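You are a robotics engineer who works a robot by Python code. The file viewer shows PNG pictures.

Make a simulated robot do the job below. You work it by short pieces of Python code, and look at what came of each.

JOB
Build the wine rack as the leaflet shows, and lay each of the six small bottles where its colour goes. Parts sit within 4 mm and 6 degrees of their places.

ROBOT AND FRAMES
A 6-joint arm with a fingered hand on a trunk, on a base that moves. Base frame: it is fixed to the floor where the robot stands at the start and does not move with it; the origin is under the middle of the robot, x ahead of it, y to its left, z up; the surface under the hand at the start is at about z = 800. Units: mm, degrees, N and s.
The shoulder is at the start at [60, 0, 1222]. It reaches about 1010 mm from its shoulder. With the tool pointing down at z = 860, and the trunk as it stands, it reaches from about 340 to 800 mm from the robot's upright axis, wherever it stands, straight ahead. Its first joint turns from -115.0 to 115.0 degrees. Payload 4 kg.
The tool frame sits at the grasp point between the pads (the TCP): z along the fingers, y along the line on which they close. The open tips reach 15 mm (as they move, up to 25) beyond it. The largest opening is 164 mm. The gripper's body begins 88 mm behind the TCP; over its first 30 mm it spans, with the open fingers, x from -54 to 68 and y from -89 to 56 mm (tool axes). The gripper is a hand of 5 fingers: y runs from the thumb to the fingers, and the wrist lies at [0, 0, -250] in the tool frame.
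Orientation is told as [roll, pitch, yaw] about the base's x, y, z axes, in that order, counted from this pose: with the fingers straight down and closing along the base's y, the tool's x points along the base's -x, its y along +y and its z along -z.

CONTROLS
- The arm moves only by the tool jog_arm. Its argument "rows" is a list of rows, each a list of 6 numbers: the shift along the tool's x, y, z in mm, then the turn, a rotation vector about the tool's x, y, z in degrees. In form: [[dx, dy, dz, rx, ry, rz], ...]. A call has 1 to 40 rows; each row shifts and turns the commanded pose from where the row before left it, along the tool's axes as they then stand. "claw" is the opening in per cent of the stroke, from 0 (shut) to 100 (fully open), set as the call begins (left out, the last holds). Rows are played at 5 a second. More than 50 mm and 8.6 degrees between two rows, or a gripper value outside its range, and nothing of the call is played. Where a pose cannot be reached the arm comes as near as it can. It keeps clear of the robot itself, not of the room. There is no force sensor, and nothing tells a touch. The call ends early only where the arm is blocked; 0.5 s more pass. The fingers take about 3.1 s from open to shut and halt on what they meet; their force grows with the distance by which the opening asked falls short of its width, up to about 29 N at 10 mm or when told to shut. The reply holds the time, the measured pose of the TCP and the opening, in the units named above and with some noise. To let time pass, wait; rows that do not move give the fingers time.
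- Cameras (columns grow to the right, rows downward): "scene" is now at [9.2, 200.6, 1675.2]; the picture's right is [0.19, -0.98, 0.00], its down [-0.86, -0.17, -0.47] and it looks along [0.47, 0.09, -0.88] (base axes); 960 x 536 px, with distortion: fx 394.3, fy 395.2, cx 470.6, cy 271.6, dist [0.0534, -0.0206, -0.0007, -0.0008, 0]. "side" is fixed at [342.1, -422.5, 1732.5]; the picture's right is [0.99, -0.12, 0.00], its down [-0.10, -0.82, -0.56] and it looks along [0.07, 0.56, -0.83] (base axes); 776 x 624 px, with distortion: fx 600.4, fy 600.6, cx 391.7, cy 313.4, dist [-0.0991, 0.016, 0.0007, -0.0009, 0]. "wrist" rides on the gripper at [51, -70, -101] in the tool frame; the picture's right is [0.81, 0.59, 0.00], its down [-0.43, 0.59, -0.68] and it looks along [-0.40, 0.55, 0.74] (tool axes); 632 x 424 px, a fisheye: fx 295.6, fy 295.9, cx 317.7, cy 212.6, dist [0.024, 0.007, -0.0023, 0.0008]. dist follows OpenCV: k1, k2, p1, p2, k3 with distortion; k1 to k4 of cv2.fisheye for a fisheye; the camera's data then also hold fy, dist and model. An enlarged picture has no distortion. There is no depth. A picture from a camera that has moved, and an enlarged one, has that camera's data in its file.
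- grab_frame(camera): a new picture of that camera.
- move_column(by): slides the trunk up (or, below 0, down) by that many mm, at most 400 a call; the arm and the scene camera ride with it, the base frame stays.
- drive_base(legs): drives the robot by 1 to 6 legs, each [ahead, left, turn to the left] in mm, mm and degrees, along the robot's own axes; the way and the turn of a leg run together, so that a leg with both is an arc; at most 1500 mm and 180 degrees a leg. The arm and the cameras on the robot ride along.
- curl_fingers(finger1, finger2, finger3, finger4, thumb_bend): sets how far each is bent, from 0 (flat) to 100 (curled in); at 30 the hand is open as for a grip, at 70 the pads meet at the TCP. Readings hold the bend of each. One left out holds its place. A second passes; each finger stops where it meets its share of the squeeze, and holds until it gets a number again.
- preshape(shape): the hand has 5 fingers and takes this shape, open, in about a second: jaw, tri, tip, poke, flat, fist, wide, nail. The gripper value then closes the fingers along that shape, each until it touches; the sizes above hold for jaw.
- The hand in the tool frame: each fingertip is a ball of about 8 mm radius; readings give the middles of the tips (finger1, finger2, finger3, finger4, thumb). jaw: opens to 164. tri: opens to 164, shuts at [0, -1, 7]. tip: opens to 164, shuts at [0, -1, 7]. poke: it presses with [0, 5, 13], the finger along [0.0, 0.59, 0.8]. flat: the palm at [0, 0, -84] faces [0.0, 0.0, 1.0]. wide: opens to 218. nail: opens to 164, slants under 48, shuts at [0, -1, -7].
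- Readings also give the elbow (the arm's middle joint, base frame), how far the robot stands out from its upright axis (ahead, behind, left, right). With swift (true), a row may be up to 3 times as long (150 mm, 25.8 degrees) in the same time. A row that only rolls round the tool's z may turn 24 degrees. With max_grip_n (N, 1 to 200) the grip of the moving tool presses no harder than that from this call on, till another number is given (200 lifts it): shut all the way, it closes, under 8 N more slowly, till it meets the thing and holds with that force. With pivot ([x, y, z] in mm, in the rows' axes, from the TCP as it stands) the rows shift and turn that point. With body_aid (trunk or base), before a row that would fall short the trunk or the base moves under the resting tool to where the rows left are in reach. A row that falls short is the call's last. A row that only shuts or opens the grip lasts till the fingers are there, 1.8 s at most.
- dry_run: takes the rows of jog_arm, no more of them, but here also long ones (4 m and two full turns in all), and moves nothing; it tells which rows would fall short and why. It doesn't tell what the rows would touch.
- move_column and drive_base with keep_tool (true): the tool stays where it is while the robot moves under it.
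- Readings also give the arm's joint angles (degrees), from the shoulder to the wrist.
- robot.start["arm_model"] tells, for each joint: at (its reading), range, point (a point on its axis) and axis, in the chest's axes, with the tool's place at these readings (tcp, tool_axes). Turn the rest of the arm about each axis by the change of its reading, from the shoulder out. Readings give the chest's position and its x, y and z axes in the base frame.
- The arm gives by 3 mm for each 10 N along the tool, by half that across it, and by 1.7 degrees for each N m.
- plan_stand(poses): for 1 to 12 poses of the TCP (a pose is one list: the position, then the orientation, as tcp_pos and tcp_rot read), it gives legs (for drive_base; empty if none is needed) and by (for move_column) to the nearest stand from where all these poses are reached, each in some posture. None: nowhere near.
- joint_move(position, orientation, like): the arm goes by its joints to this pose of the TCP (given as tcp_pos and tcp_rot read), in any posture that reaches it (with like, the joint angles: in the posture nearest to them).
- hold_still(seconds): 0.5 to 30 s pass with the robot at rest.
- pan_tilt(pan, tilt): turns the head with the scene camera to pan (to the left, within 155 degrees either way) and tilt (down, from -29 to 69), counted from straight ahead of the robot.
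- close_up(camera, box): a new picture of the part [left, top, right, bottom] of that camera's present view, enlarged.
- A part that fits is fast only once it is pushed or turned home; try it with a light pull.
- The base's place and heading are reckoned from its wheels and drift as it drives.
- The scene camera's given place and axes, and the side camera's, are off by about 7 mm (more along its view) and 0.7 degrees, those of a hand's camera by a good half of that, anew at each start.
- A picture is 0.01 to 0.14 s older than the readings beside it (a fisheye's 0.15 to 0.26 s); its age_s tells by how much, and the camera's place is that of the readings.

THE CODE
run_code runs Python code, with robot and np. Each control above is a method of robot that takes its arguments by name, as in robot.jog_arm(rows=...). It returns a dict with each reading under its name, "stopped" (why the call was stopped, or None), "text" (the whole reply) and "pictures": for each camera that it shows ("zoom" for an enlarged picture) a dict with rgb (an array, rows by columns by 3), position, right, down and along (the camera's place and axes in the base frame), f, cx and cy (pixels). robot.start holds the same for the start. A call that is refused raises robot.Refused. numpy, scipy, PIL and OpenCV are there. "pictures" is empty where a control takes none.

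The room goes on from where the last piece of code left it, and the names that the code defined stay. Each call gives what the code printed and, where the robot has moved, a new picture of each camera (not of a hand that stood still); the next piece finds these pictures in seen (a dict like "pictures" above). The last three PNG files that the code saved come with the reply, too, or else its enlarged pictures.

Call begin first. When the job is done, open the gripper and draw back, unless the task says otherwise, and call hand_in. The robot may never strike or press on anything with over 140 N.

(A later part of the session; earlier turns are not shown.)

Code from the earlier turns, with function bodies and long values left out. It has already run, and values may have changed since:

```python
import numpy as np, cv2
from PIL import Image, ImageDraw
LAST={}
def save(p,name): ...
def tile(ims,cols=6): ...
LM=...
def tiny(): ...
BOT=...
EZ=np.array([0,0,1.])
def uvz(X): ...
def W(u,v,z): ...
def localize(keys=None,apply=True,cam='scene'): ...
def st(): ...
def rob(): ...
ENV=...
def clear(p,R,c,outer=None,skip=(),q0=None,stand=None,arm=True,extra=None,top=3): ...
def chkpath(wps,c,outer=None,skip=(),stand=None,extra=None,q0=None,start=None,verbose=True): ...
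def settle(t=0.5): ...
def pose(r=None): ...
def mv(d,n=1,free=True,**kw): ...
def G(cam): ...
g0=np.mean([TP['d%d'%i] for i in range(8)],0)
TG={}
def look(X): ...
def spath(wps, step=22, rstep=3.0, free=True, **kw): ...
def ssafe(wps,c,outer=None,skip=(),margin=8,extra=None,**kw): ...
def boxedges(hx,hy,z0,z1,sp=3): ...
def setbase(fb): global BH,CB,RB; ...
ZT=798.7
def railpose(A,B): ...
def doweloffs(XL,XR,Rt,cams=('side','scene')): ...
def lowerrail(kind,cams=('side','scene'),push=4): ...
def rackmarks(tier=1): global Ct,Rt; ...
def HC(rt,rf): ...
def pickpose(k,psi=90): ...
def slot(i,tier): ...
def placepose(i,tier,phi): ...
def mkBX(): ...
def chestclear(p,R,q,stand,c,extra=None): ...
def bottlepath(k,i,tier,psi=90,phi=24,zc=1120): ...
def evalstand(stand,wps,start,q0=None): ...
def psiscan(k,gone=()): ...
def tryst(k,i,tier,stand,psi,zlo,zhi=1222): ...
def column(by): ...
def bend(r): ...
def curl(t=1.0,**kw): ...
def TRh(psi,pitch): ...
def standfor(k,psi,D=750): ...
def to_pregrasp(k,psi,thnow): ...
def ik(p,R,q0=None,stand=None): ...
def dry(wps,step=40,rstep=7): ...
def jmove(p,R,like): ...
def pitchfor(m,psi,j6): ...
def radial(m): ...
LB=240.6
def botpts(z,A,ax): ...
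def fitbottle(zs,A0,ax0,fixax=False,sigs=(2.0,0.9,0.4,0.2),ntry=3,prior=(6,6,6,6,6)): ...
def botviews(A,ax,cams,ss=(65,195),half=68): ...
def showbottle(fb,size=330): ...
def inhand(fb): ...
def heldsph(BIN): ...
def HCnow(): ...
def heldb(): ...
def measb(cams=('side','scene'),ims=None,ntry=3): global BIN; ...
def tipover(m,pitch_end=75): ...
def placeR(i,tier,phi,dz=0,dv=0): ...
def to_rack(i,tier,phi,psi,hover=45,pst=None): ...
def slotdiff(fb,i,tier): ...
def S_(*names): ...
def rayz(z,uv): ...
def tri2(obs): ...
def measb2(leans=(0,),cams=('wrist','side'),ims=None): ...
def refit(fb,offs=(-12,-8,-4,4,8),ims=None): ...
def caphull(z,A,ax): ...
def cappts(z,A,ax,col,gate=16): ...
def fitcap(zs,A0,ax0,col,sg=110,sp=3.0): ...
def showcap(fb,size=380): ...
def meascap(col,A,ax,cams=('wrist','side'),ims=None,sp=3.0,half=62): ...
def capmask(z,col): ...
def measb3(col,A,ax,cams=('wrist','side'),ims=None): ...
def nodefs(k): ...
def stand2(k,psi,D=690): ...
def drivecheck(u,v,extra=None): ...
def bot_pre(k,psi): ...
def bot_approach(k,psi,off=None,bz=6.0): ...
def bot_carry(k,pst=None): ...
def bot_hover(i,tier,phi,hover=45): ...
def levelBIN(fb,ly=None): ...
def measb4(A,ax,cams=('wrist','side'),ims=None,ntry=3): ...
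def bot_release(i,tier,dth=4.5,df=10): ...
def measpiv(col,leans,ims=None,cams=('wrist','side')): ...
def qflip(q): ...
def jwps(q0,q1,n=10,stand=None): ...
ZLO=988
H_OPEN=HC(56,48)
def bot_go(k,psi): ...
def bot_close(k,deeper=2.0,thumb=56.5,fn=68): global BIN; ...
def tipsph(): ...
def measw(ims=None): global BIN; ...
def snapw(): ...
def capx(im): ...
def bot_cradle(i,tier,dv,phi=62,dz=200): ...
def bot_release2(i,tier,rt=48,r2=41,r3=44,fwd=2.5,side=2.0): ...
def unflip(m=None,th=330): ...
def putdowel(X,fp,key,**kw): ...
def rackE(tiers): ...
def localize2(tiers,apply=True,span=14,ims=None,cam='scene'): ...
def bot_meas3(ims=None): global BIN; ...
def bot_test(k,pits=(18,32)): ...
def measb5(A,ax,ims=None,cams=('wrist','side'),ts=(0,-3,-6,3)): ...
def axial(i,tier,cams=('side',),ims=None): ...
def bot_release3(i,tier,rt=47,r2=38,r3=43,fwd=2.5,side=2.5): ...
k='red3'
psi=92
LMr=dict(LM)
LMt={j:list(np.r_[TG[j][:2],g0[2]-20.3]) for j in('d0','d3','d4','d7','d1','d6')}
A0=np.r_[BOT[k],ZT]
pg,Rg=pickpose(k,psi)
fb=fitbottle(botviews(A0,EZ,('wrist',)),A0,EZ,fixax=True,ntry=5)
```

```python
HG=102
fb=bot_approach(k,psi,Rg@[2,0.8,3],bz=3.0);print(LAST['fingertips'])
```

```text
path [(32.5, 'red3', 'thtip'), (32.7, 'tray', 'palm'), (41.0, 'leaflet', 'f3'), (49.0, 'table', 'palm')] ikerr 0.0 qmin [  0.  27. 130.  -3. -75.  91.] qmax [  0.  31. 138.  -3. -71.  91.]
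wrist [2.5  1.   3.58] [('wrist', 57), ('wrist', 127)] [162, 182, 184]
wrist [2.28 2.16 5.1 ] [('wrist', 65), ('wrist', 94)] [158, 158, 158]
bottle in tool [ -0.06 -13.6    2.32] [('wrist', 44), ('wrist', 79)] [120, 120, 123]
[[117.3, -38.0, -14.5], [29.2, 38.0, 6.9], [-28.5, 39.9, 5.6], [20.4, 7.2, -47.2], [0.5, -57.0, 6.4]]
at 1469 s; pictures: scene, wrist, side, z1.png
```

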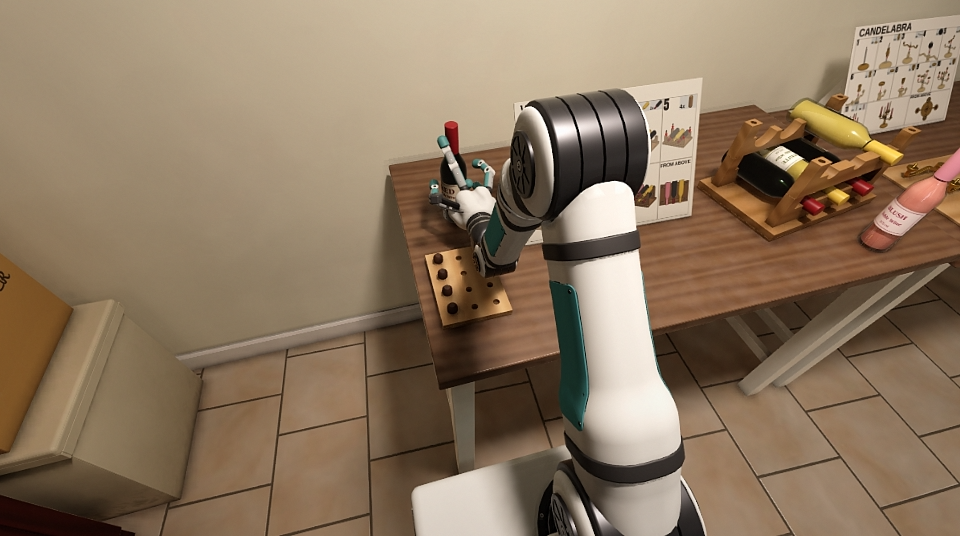

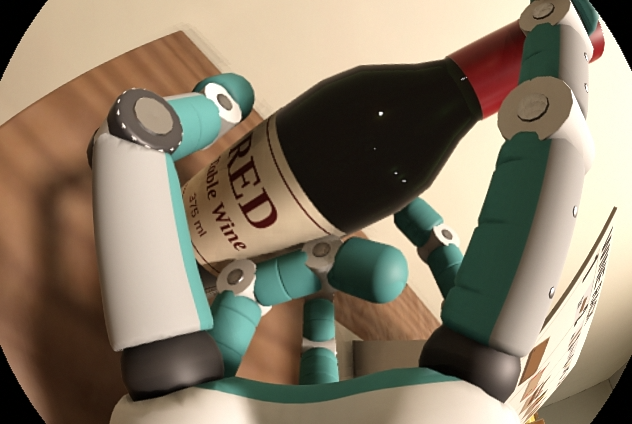

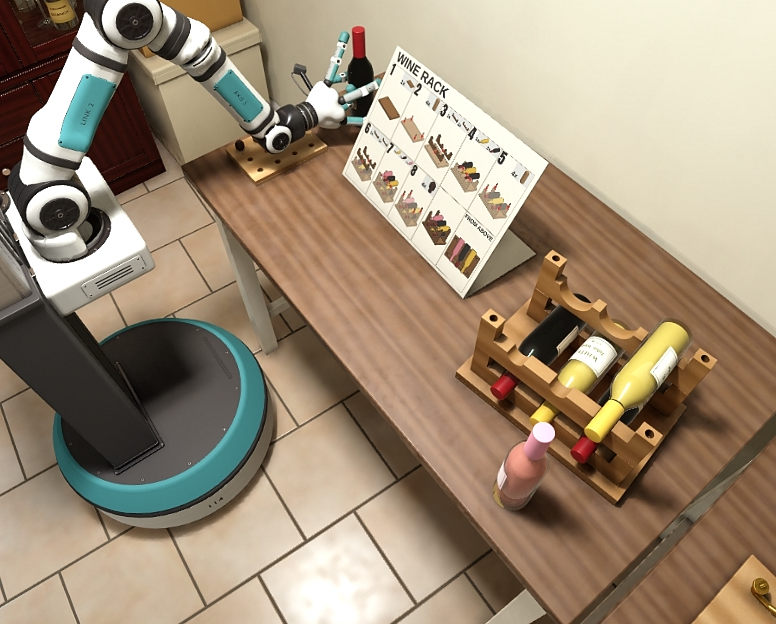

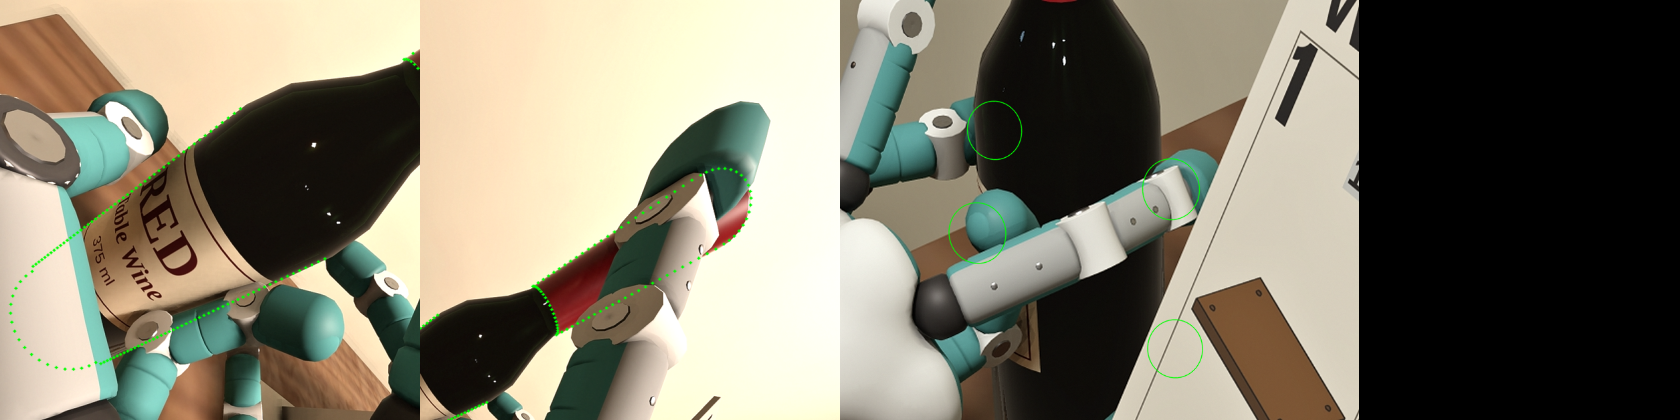

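```python
p,R=pose();mv(-R[:,1]*1.0-R[:,2]*2.0,2,max_grip_n=200);settle()
bot_close(k,deeper=0);bot_test(k)
```

```text
bend [0.0, 51.0, 52.0, 100.0, 55.0] tips [[117.3, -38.0, -14.5], [25.2, 35.0, 15.0], [-23.1, 34.0, 14.2], [19.9, 7.4, -47.3], [-0.4, -34.4, 4.2]]
103.5 [ 0.03 -0.42 -0.25]
[-0.29 -1.04 -0.55] [0.0, 51.0, 52.0, 100.0, 55.0] [[117.3, -38.0, -14.5], [24.4, 35.6, 16.1], [-22.6, 34.4, 14.9], [19.1, 8.2, -47.0], [-0.4, -34.4, 4.2]]
in hand: grip at 101.0 axis y,z [ 2.95 10.05] lean y,z [ 1.22 -1.13] [('wrist', 23), ('wrist', 89)] [107, 110, 108]
in hand: grip at 103.3 axis y,z [1.06 5.14] lean y,z [ 0.96 -1.18] [('side', 13), ('side', 112), ('scene', 30), ('scene', 145)] [274, 271, 301]
lifted [12.59  7.63 12.9 ]
[[117.3, -38.0, -14.5], [24.4, 35.6, 16.1], [-22.6, 34.4, 14.9], [19.1, 8.2, -47.0], [-0.4, -34.4, 4.2]]
[[117.3, -38.0, -14.5], [24.4, 35.6, 16.1], [-22.6, 34.4, 14.9], [19.1, 8.2, -47.0], [-0.4, -34.4, 4.2]]
in hand: grip at 103.7 axis y,z [2.36 9.04] lean y,z [ 0.34 -2.65] [('side', 16), ('side', 76), ('scene', 36), ('scene', 134), ('wrist', 20), ('wrist', 55)] [338]
path [(9.5, 'table', 'held'), (46.2, 'leaflet', 'f2'), (66.8, 'tray', 'palm'), (84.2, 'c3', 'palm')] ikerr 0.0 qmin [  0.  24. 119.  -4. -50.  92.] qmax [  0.  28. 120.  -3. -35.  92.]
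18 [[117.3, -38.0, -14.5], [24.4, 35.6, 16.1], [-22.5, 33.7, 14.5], [19.1, 8.2, -47.0], [-0.4, -34.4, 4.2]] -35.0
path [(15.5, 'table', 'held'), (46.7, 'leaflet', 'f2'), (70.7, 'tray', 'held'), (105.4, 'c3', 'palm')] ikerr 0.1 qmin [ -0.  21. 113.  -9. -23.  94.] qmax [ -0.  22. 116.  -5. -12.  98.]
32 [[117.3, -38.0, -14.5], [24.4, 35.6, 16.1], [-22.5, 33.7, 14.5], [19.1, 8.2, -47.0], [-0.4, -34.4, 4.2]] -12.6
in hand: grip at 102.5 axis y,z [1.33 7.1 ] lean y,z [ 0.54 -2.92] [('side', 17), ('side', 80), ('scene', 24), ('scene', 94), ('wrist', 18), ('wrist', 49)] [283]
path [(14.0, 'table', 'held'), (45.9, 'leaflet', 'f2'), (53.0, 'tray', 'wrist'), (66.5, 'c1', 'wrist')] ikerr 0.0 qmin [ -0.  22. 117.  -5. -63.  91.] qmax [  0.  33. 120.  -3. -25.  94.]
at 1497 s; pictures: scene, wrist, side, z1.png, z2.png
```

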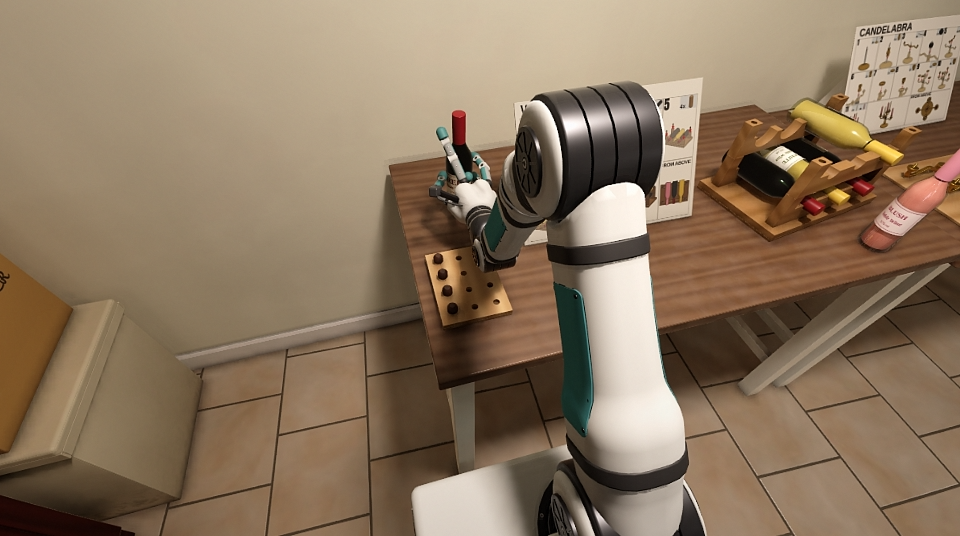

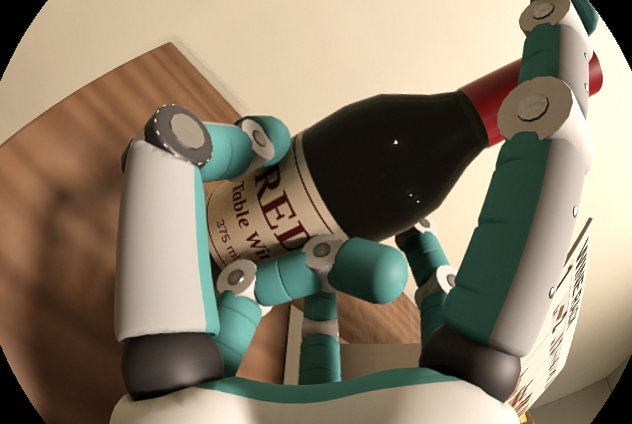

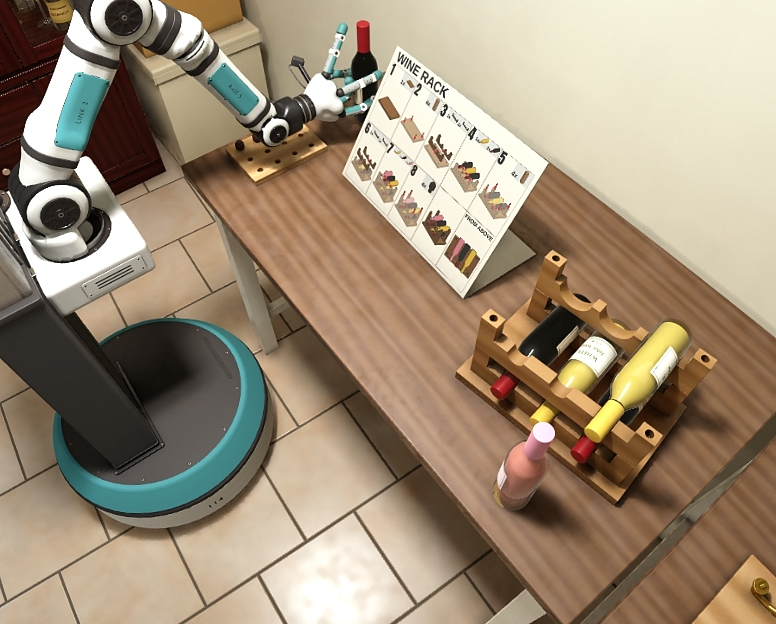

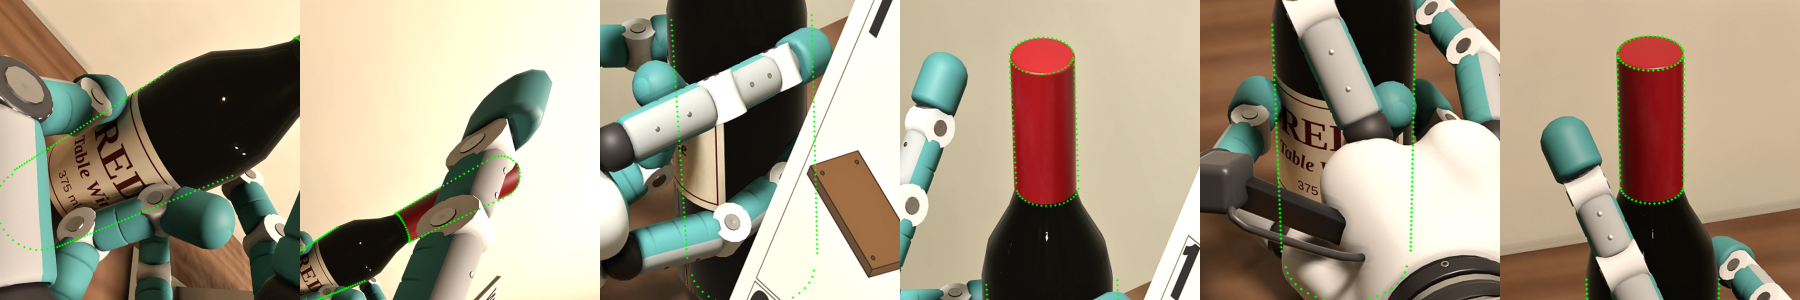

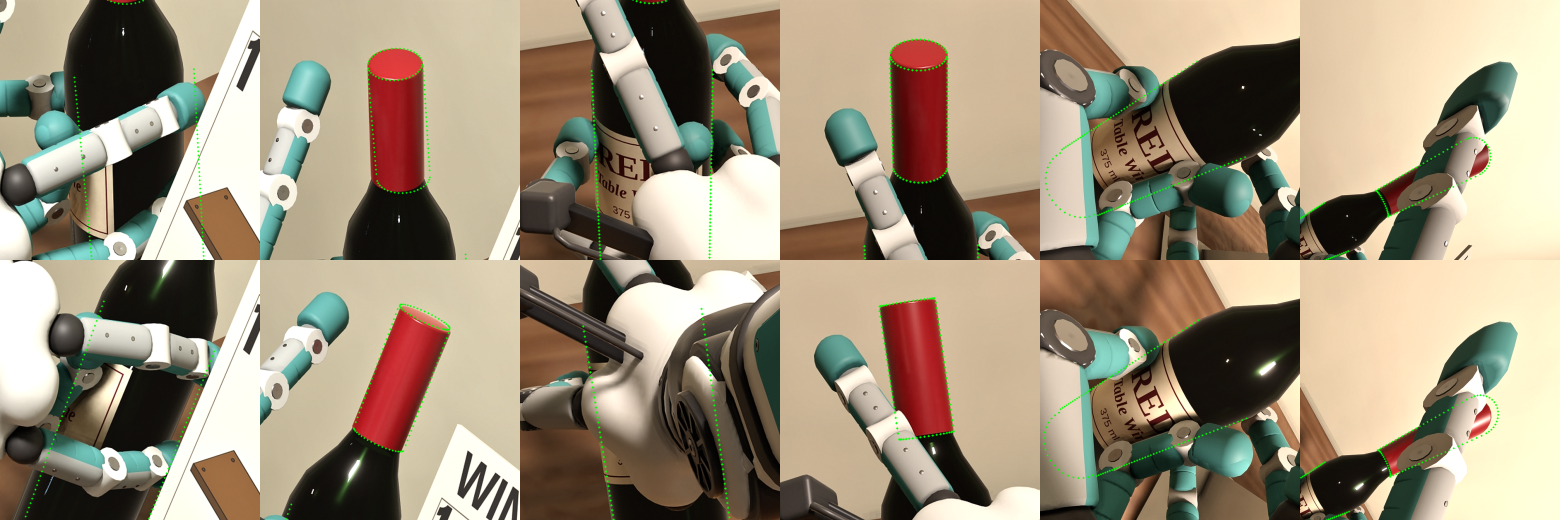

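```python
a_=np.array([1,np.radians(-0.5),np.radians(-1.8)]);a_/=np.linalg.norm(a_);BIN=(np.array([0,2.5,6.5])-a_*102.5,a_)
for phi in(20,24,28,32):
    print(phi,clear(*placeR(0,2,phi,0,0),HCnow(),arm=False,extra=tipsph(),top=3)[0])
bot_carry(k);tiny()
```

```text
20 [(4.3, 'B2', 'f3'), (5.1, 's12', 'thtip'), (14.9, 'N2', 'f1tip')]
24 [(3.6, 'B2', 'f3'), (7.3, 's12', 'thtip'), (17.0, 'N2', 'f1tip')]
28 [(3.1, 'B2', 'f3'), (9.2, 's12', 'thtip'), (19.0, 'N2', 'f1tip')]
32 [(2.1, 'B2', 'f3'), (11.2, 's12', 'thtip'), (20.8, 'N2', 'f1tip')]
path [(36.6, 'table', 'held'), (44.3, 'leaflet', 'f2'), (72.7, 'tray', 'wrist'), (81.2, 'c1', 'wrist')] ikerr 0.0 qmin [  0.  20. 120.  -3. -63.  91.] qmax [  0.  30. 133.  -3. -61.  91.]
chest 205.84137367827037
path [(64.7, 'leaflet', 'held'), (279.2, 'c3', 'held'), (280.3, 'tray', 'held'), (291.7, 'c2', 'held')] ikerr 0.0 qmin [  1.   5. 135.  -2. -59.  90.] qmax [  5.  16. 141.   0. -44.  91.]
drive clearance (83.6, 'leaflet', 'held')
robot (array([218.57,  22.44]), np.float64(-0.15509179912256954)) None
localize ['FL', 'FR', 'BL'] shift [-5.91 15.28] rot 0.171 res [0.25 0.13 0.21]
t 1511.7 tcp [ 689.7   106.76 1206.3 ] uvz [ 252.39  650.68 1206.3 ] rpy [  -0.8    77.9  -156.28] w 103.5 J [4.7, 3.8, 0.0, 141.4, 0.2, -43.3, 90.1]
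[[117.3, -38.0, -14.5], [24.4, 35.6, 16.1], [-22.5, 33.7, 14.5], [19.1, 8.2, -47.0], [-0.4, -34.4, 4.2]]
at 1512 s; pictures: scene, wrist, side, t.png
```

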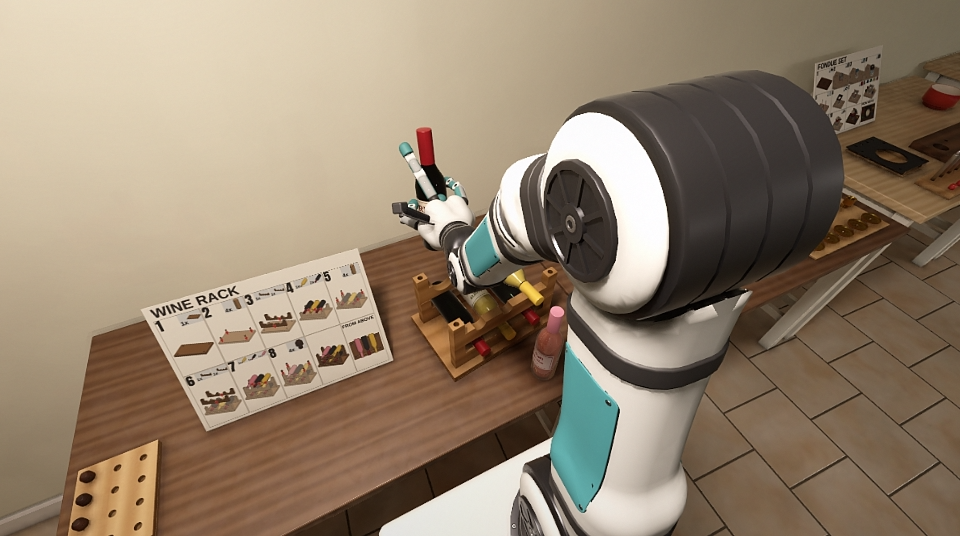

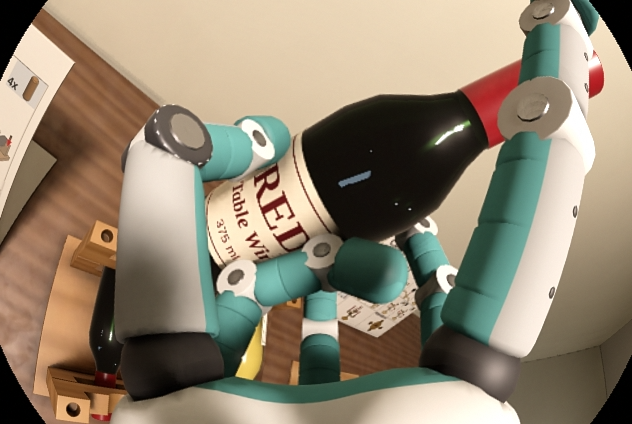

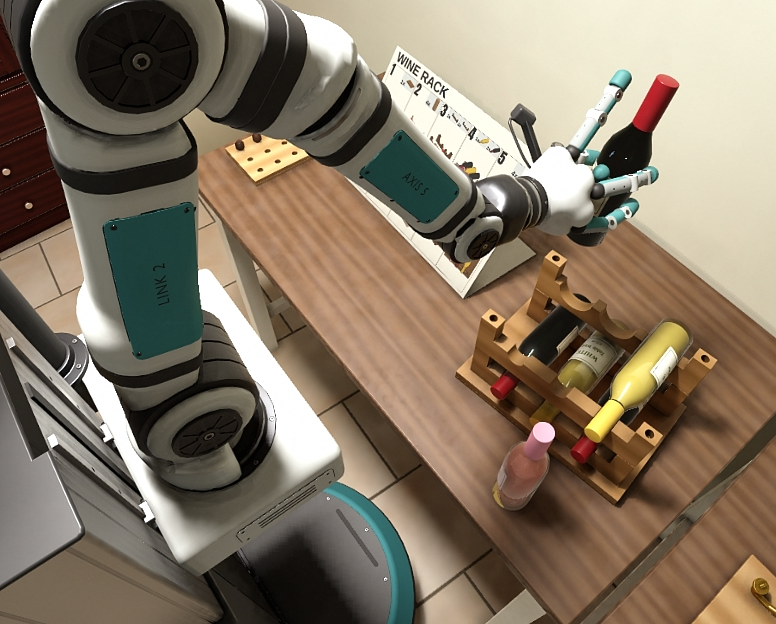

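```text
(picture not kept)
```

```python
bot_cradle(0,2,0)
hs=np.vstack([heldsph(BIN),tipsph()])
ssafe([placeR(0,2,56,100,-6),placeR(0,2,44,50,-3)],HCnow(),extra=hs,step=14,margin=4);settle();st();print(LAST['fingertips'])
A,ax=heldb();ims=[];fb=measb5(A,ax,ims);inhand(fb);slotdiff(fb,0,2);Image.fromarray(ims[0]).save('a.png')
```

```text
[ -8.77  26.79   0.   116.05 105.88 -66.54 140.33] 0.07031412772068876
path [(66.0, 'rose', 'held'), (93.0, 'N2', 'f2'), (104.9, 'B2', 'f3'), (108.9, 's12', 'held')] ikerr 0.0 qmin [ -9.   5. 116.   6. -67.  93.] qmax [  4.  27. 140. 106. -45. 140.]
t 1519.9 tcp [ 685.91  -10.02 1102.73] uvz [ 351.64  589.01 1102.73] rpy [-62.    -1.34  40.39] w 96.6 J [-8.6, 26.0, 0.0, 116.7, 105.6, -66.2, 140.3]
[[110.2, -36.8, -9.6], [28.7, 28.1, 16.0], [-23.8, 38.3, 15.8], [20.0, 7.6, -46.7], [0.1, -35.5, 5.9]]
path [(17.9, 'B2', 'held'), (31.6, 's12', 'held'), (33.7, 'N2', 'held'), (63.8, 's01', 'held')] ikerr 0.0 qmin [ -8.  29. 108. 107. -65. 133.] qmax [ -3.  35. 114. 116. -50. 140.]
t 1524.0 tcp [ 715.32   11.25 1002.  ] uvz [ 347.92  625.11 1002.  ] rpy [-44.08  -1.7   39.81] w 96.4 J [-3.2, 35.1, 0.0, 108.7, 116.2, -50.0, 133.0]
[[110.2, -36.8, -9.6], [28.7, 28.1, 16.0], [-23.8, 38.3, 15.8], [19.7, 5.9, -46.6], [0.1, -35.5, 5.9]]
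[(0, 124, 25), (-3, 122, 26), (-6, 119, 23), (3, 125, 27)]
in hand: grip at 106.7 axis y,z [3.9  8.88] lean y,z [-2.08 -1.64] [('wrist', 14), ('wrist', 27), ('side', 42), ('side', 41)] [125]
vs slot: at back rail [-0.18  1.78 45.84] at front rail [ 3.29  1.83 48.42]
at 1524 s; pictures: scene, wrist, side, a.png
```

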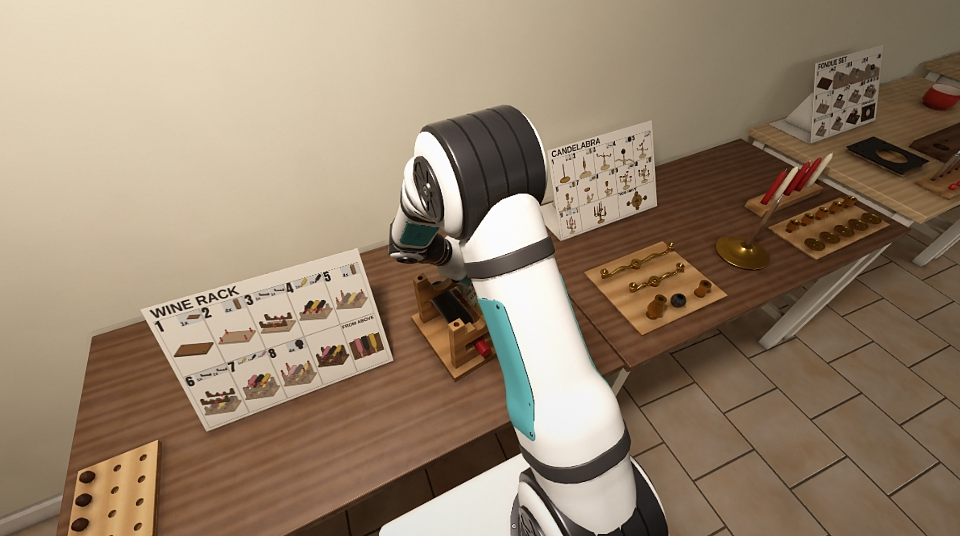

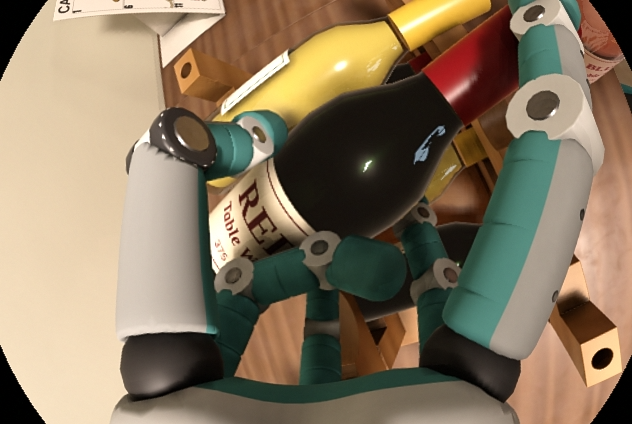

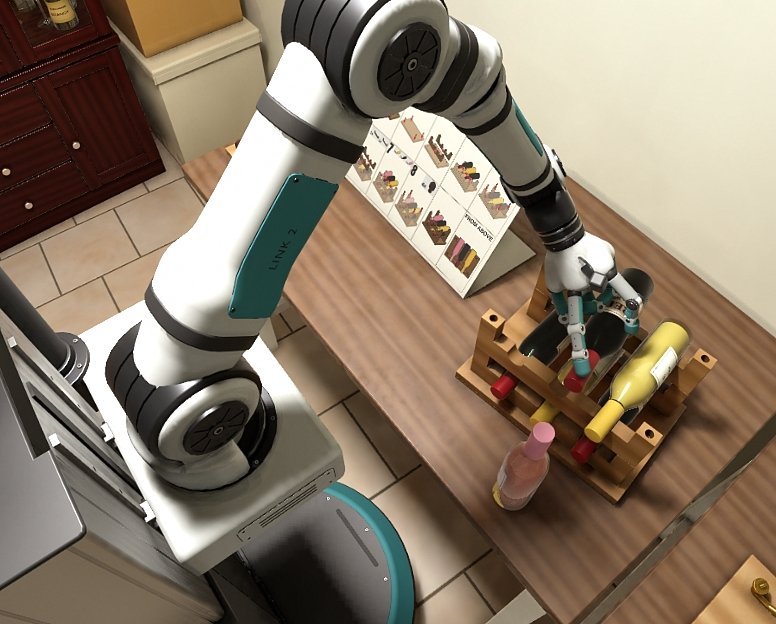

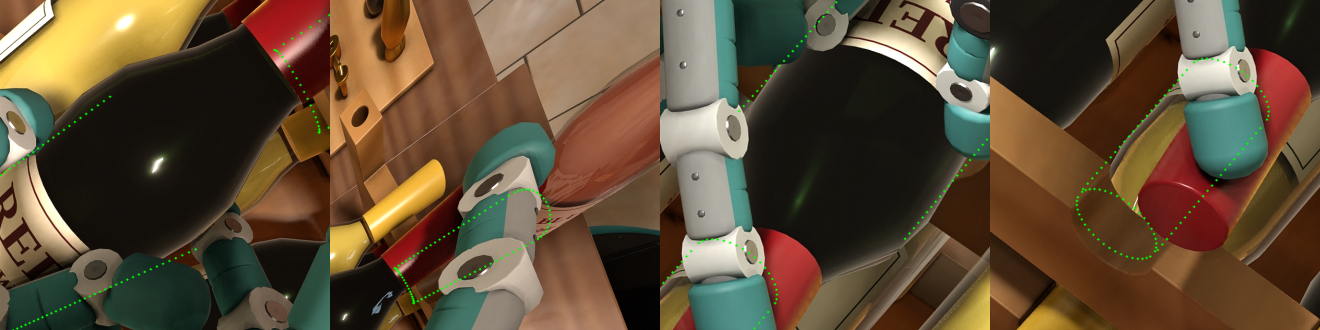

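```python
from PIL import Image
for c in('wrist','side','scene'):
    r=robot.grab_frame(camera=c);im=r['pictures'][c]['rgb'];Image.fromarray(im).resize((im.shape[1]*3//2,im.shape[0]*3//2),Image.LANCZOS).save(c+'.png')
st()
```

```text
t 1524.0 tcp [ 715.32   11.25 1002.  ] uvz [ 347.92  625.11 1002.  ] rpy [-44.08  -1.7   39.81] w 96.4 J [-3.2, 35.1, 0.0, 108.7, 116.2, -50.0, 133.0]
at 1524 s; pictures: wrist.png, side.png, scene.png
```

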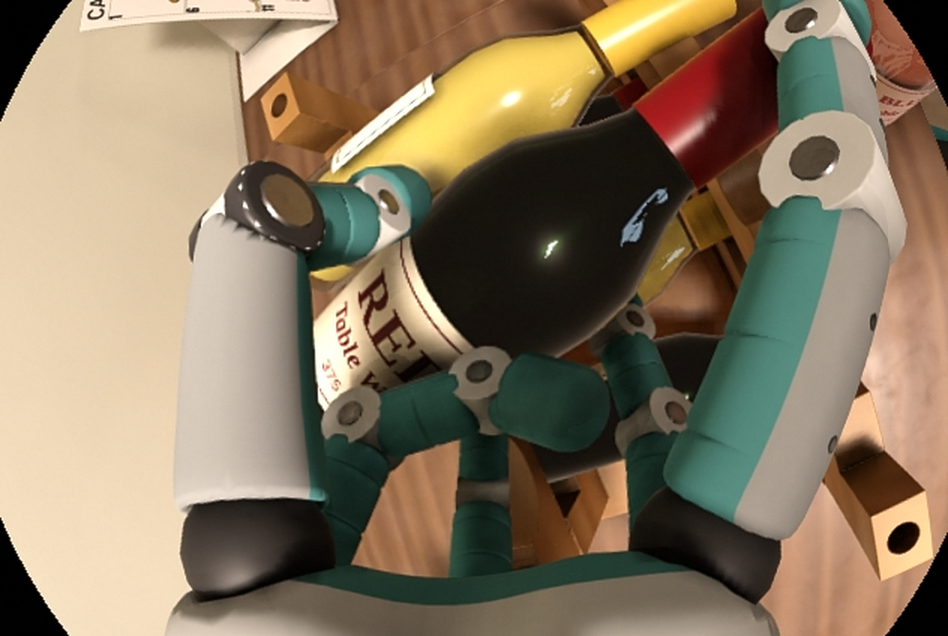

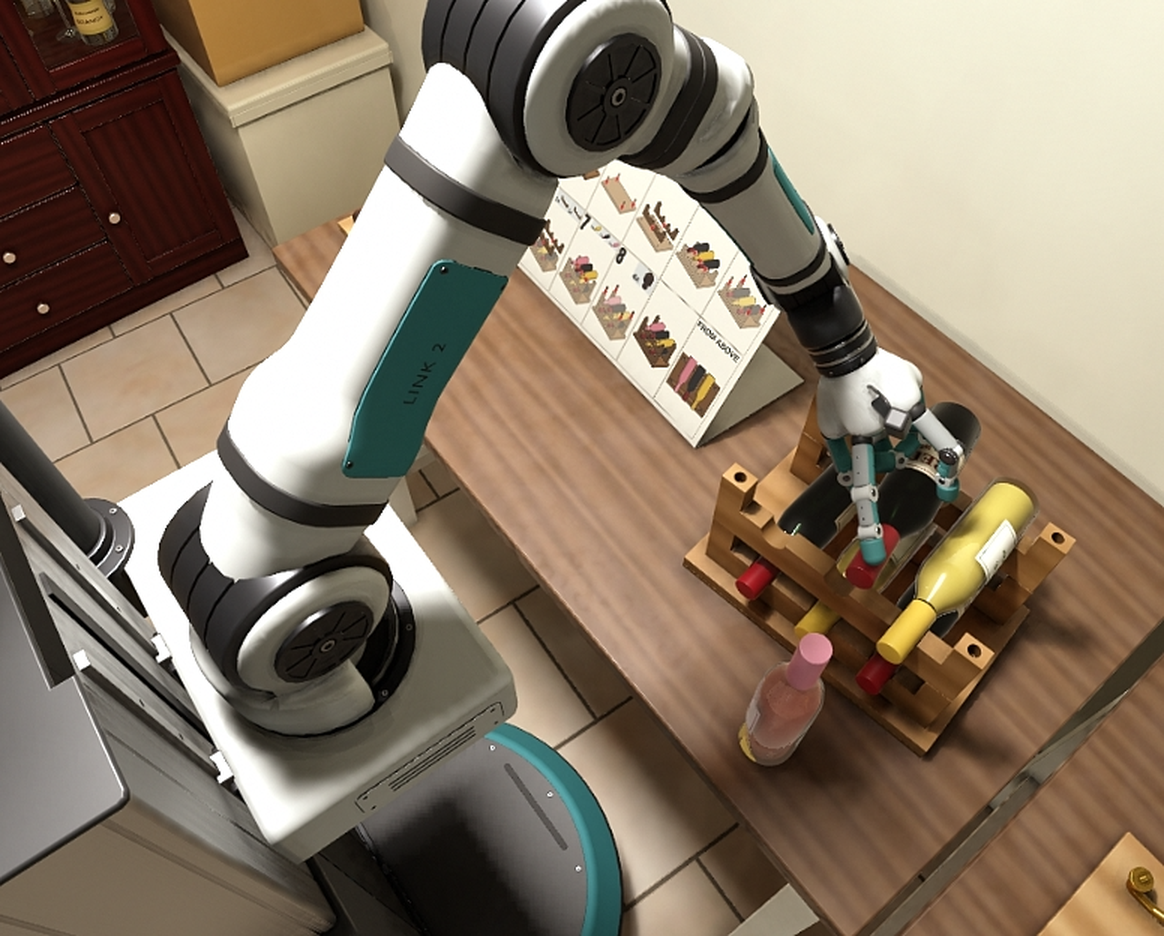

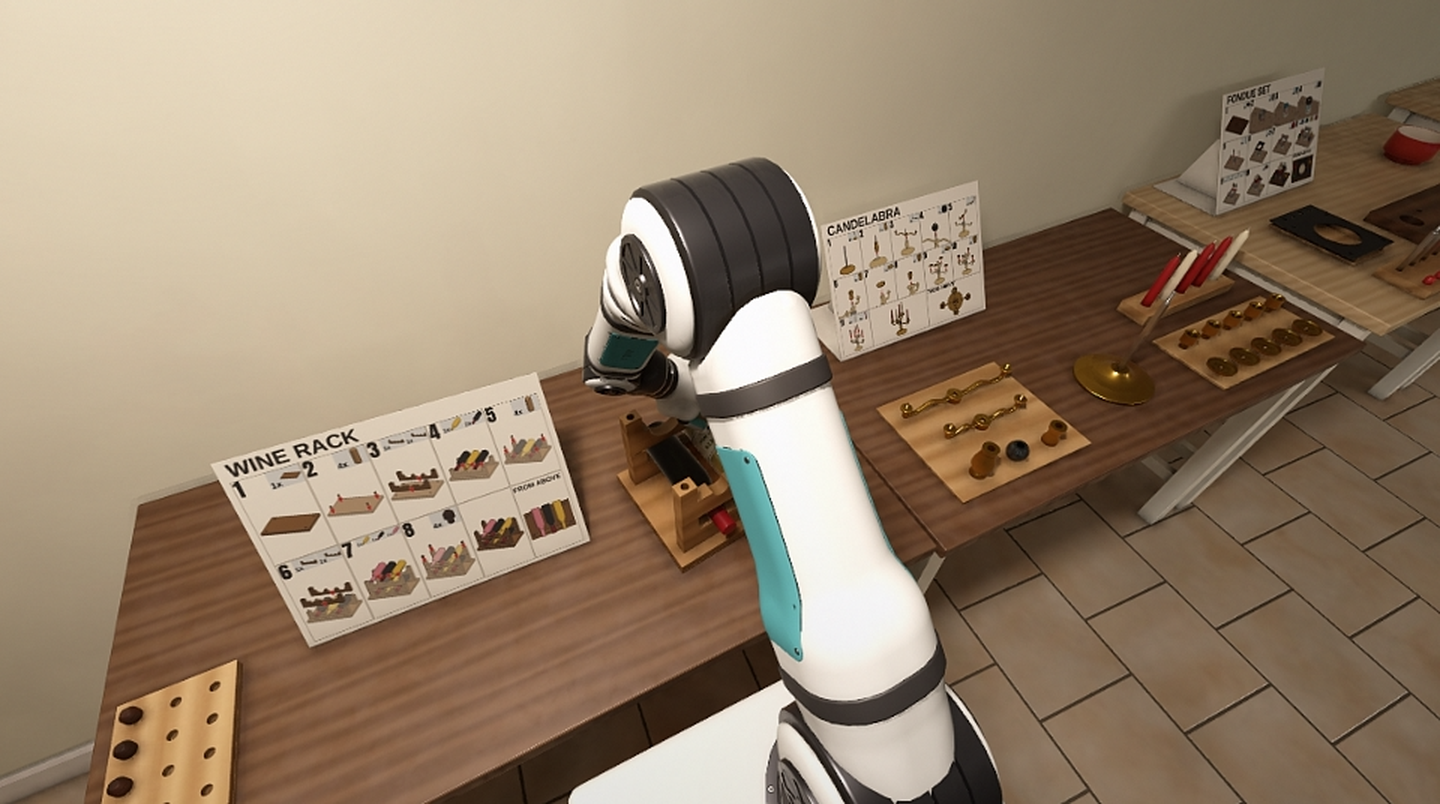

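```python
import inspect
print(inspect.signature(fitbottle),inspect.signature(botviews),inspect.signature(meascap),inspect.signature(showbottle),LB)
p,R=pose()
def frominhand(g,y,z,ly,lz):
    a=np.array([1,np.tan(np.radians(ly)),np.tan(np.radians(lz))]);a/=np.linalg.norm(a)
    return p+R@(np.array([0,y,z])-a*g),R@a
A,ax=frominhand(102,2,6,-8,-5)
zs=botviews(A,ax,('wrist','side'),ss=(125,212),half=60)
res=[]
import time;t0=time.time()
for ly in(-5,-9,-13):
  for lz in(-2,-7,-12):
    A,ax=frominhand(102,2,6,ly,lz)
    f=fitbottle(zs,A,ax,ntry=1,sigs=(2,1.2,0.6,0.35,0.2),prior=(4,4,4,6,6));res.append((max(f['alt']),f));print(ly,lz,end=' ');inhand(f)
res.sort(key=lambda x:-x[0]);fb=res[0][1];save(tile([showbottle(fb,400)],1),'a.png');print(time.time()-t0)
```

```text
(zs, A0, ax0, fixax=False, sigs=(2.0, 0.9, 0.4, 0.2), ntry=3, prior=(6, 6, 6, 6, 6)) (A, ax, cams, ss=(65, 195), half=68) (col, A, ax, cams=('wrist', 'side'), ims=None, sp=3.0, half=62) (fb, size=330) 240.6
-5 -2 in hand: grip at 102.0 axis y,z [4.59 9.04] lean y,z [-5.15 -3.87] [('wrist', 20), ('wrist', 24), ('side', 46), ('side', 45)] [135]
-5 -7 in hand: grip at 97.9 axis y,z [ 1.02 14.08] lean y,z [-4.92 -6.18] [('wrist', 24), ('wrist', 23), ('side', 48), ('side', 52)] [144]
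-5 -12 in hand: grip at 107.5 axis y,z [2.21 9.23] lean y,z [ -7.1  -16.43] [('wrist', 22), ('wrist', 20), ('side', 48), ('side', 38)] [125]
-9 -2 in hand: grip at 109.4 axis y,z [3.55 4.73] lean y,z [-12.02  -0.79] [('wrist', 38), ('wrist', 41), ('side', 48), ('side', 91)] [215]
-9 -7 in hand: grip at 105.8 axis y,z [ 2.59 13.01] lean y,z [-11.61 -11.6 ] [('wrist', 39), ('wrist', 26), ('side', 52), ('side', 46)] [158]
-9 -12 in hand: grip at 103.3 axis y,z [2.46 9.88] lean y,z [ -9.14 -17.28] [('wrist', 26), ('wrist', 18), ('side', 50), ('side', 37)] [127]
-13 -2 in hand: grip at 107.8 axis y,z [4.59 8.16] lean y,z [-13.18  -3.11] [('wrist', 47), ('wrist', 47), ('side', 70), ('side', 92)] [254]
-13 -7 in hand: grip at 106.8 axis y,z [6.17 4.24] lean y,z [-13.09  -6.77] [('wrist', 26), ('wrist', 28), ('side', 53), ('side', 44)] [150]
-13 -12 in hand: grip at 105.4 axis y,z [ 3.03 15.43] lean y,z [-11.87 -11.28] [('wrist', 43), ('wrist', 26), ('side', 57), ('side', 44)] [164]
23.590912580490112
at 1524 s; pictures: a.png
```

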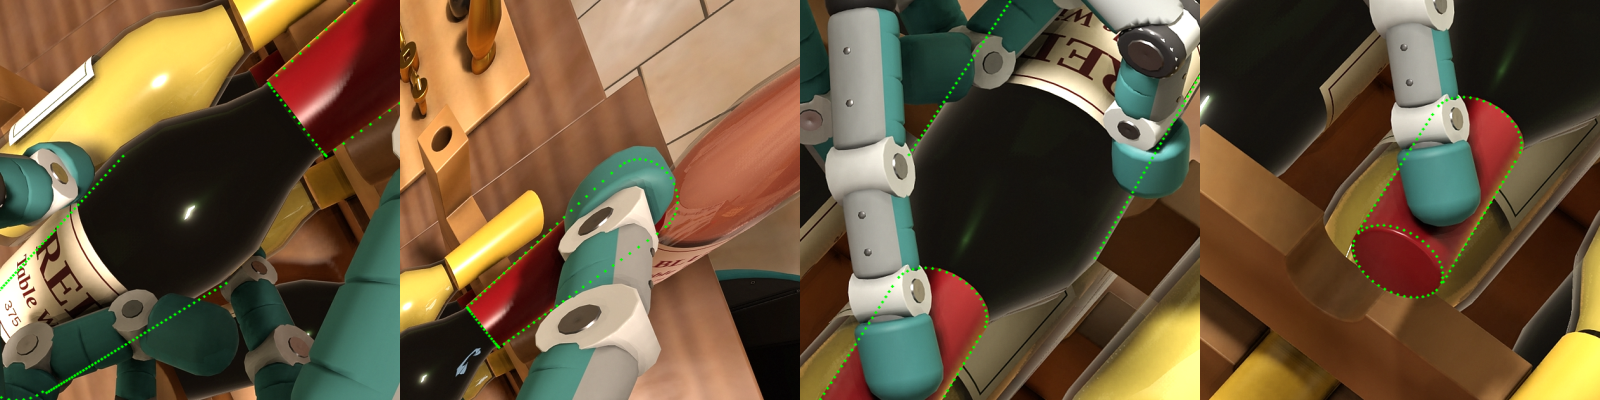

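```python
ims=[];fb=measb5(fb['A'],fb['ax'],ims);BIN=inhand(fb);slotdiff(fb,0,2);save(tile(ims,1),'a.png')
for phi in(20,24,28,32,36,40,44):
    P,Rr=placeR(0,2,phi);print(phi,clear(P,Rr,HCnow(),arm=False,extra=tipsph(),top=4))
print(list(ENV))
```

```text
[(0, 222, 50), (-3, 230, 50), (-6, 198, 28), (3, 197, 39)]
in hand: grip at 107.8 axis y,z [3.62 8.21] lean y,z [-12.77  -3.22] [('wrist', 24), ('wrist', 50), ('side', 54), ('side', 102)] [230]
vs slot: at back rail [-7.65  1.32 37.05] at front rail [14.15  5.07 63.69]
20 ([(0.9, 'B2', 'f3'), (5.2, 's12', 'thtip'), (6.5, 'N2', 'f1tip'), (28.9, 's01', 'held')], None, 0)
24 ([(-0.5, 'B2', 'f3'), (7.0, 'N2', 'f1tip'), (7.4, 's12', 'thtip'), (26.8, 's01', 'held')], None, 0)
28 ([(-1.0, 'B2', 'f3'), (7.5, 'N2', 'f1tip'), (9.4, 's12', 'thtip'), (24.7, 's01', 'held')], None, 0)
32 ([(-1.4, 'B2', 'f3'), (7.9, 'N2', 'f1tip'), (11.5, 's12', 'thtip'), (22.7, 's01', 'held')], None, 0)
36 ([(-2.1, 'B2', 'f3'), (8.3, 'N2', 'f1tip'), (13.8, 's12', 'thtip'), (20.8, 's01', 'held')], None, 0)
40 ([(-2.9, 'B2', 'f3'), (8.6, 'N2', 'f1tip'), (16.3, 's12', 'thtip'), (19.1, 's01', 'held')], None, 0)
44 ([(-3.5, 'B2', 'f3'), (8.8, 'N2', 'f1tip'), (17.4, 's01', 'held'), (18.8, 's12', 'thtip')], None, 0)
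['table', 'wall', 'leaflet', 'base', 'tray', 'other', 'rose', 'c0', 'c1', 'c2', 'c3', 'B1', 'N1', 's11', 's01', 's-11', 'B2', 'N2', 's12']
at 1524 s; pictures: a.png
```

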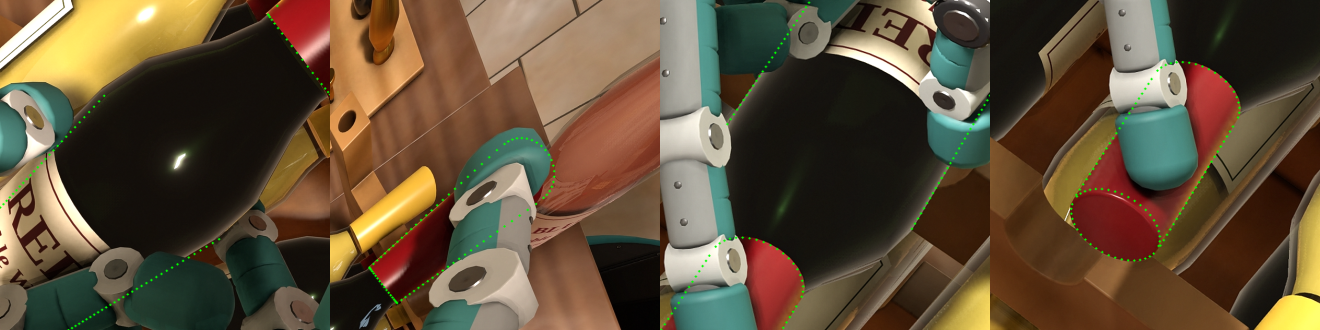

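```python
for dv in(0,-2,-4):
  for phi in(26,30):
    P,Rr=placeR(0,2,phi,0,dv);print(dv,phi,clear(P,Rr,HCnow(),arm=False,extra=tipsph(),top=3)[0])
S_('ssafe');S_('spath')
wp=[placeR(0,2,42,45,-4),placeR(0,2,30,35,-4),placeR(0,2,28,22,-4)]
w_,e,q=chkpath(wp,HCnow(),extra=np.vstack([heldsph(BIN),tipsph()]));print(w_,e,q)
```

```text
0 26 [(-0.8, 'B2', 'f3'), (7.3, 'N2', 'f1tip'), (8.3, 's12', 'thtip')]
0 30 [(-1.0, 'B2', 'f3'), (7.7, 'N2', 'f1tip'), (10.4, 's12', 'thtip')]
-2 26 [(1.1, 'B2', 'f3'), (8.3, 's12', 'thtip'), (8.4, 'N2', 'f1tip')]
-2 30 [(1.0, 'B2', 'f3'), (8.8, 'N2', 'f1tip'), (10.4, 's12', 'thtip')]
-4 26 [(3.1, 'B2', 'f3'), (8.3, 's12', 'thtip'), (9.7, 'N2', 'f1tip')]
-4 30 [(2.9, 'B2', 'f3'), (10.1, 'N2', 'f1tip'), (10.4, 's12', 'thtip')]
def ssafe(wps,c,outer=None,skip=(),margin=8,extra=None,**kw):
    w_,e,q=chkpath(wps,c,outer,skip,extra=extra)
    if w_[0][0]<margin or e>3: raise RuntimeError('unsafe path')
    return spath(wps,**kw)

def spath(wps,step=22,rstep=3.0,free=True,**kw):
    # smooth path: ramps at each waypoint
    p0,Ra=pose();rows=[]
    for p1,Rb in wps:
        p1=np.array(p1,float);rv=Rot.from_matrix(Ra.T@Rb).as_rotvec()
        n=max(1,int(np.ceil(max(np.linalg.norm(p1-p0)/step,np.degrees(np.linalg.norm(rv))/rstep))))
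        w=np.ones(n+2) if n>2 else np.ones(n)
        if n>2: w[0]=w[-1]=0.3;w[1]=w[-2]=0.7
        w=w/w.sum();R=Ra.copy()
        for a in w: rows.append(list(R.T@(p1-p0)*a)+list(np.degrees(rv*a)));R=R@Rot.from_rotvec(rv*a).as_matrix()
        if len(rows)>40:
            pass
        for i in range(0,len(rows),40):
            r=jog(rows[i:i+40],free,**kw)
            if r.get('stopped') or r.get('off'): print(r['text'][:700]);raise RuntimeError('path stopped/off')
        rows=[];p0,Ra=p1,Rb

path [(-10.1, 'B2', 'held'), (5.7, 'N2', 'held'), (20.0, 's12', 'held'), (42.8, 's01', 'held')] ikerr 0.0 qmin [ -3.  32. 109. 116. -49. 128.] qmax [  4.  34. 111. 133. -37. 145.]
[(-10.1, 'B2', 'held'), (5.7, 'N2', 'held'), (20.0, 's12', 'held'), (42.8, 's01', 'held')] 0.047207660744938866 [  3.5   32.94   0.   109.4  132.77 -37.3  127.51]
at 1524 s; pictures: none, as the robot has not moved
```

```python
w_,e,q=chkpath(wp,HCnow(),extra=tipsph())
spath(wp,step=10,rstep=2.0);settle();st();print(LAST['fingertips'])
p,R=pose();ims=[];fb=measb5(p+R@BIN[0],R@BIN[1],ims);B_=inhand(fb);slotdiff(fb,0,2);save(tile(ims,1),'a.png')
```

```text
path [(11.6, 'B2', 'held'), (21.3, 's12', 'thtip'), (29.3, 'N2', 'f1tip'), (45.6, 's01', 'held')] ikerr 0.0 qmin [ -3.  32. 109. 116. -49. 128.] qmax [  4.  34. 111. 133. -37. 145.]
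t 1529.6 tcp [710.09   5.21 977.02] uvz [350.53 617.56 977.02] rpy [-26.8   -8.84  28.85] w 96.4 J [3.7, 32.8, 0.0, 109.6, 133.1, -36.9, 127.2]
[[110.2, -36.8, -9.6], [28.7, 28.1, 16.0], [-22.8, 36.7, 15.2], [19.7, 5.9, -46.6], [0.9, -37.0, 7.5]]
[(0, 196, 52), (-3, 193, 49), (-6, 189, 44), (3, 195, 52)]
in hand: grip at 108.6 axis y,z [2.5 9.3] lean y,z [-11.93  -3.59] [('wrist', 24), ('wrist', 49), ('side', 38), ('side', 85)] [191, 198]
vs slot: at back rail [ 2.5  -3.47 21.74] at front rail [-0.3  -3.44 21.43]
at 1530 s; pictures: scene, wrist, side, a.png
```

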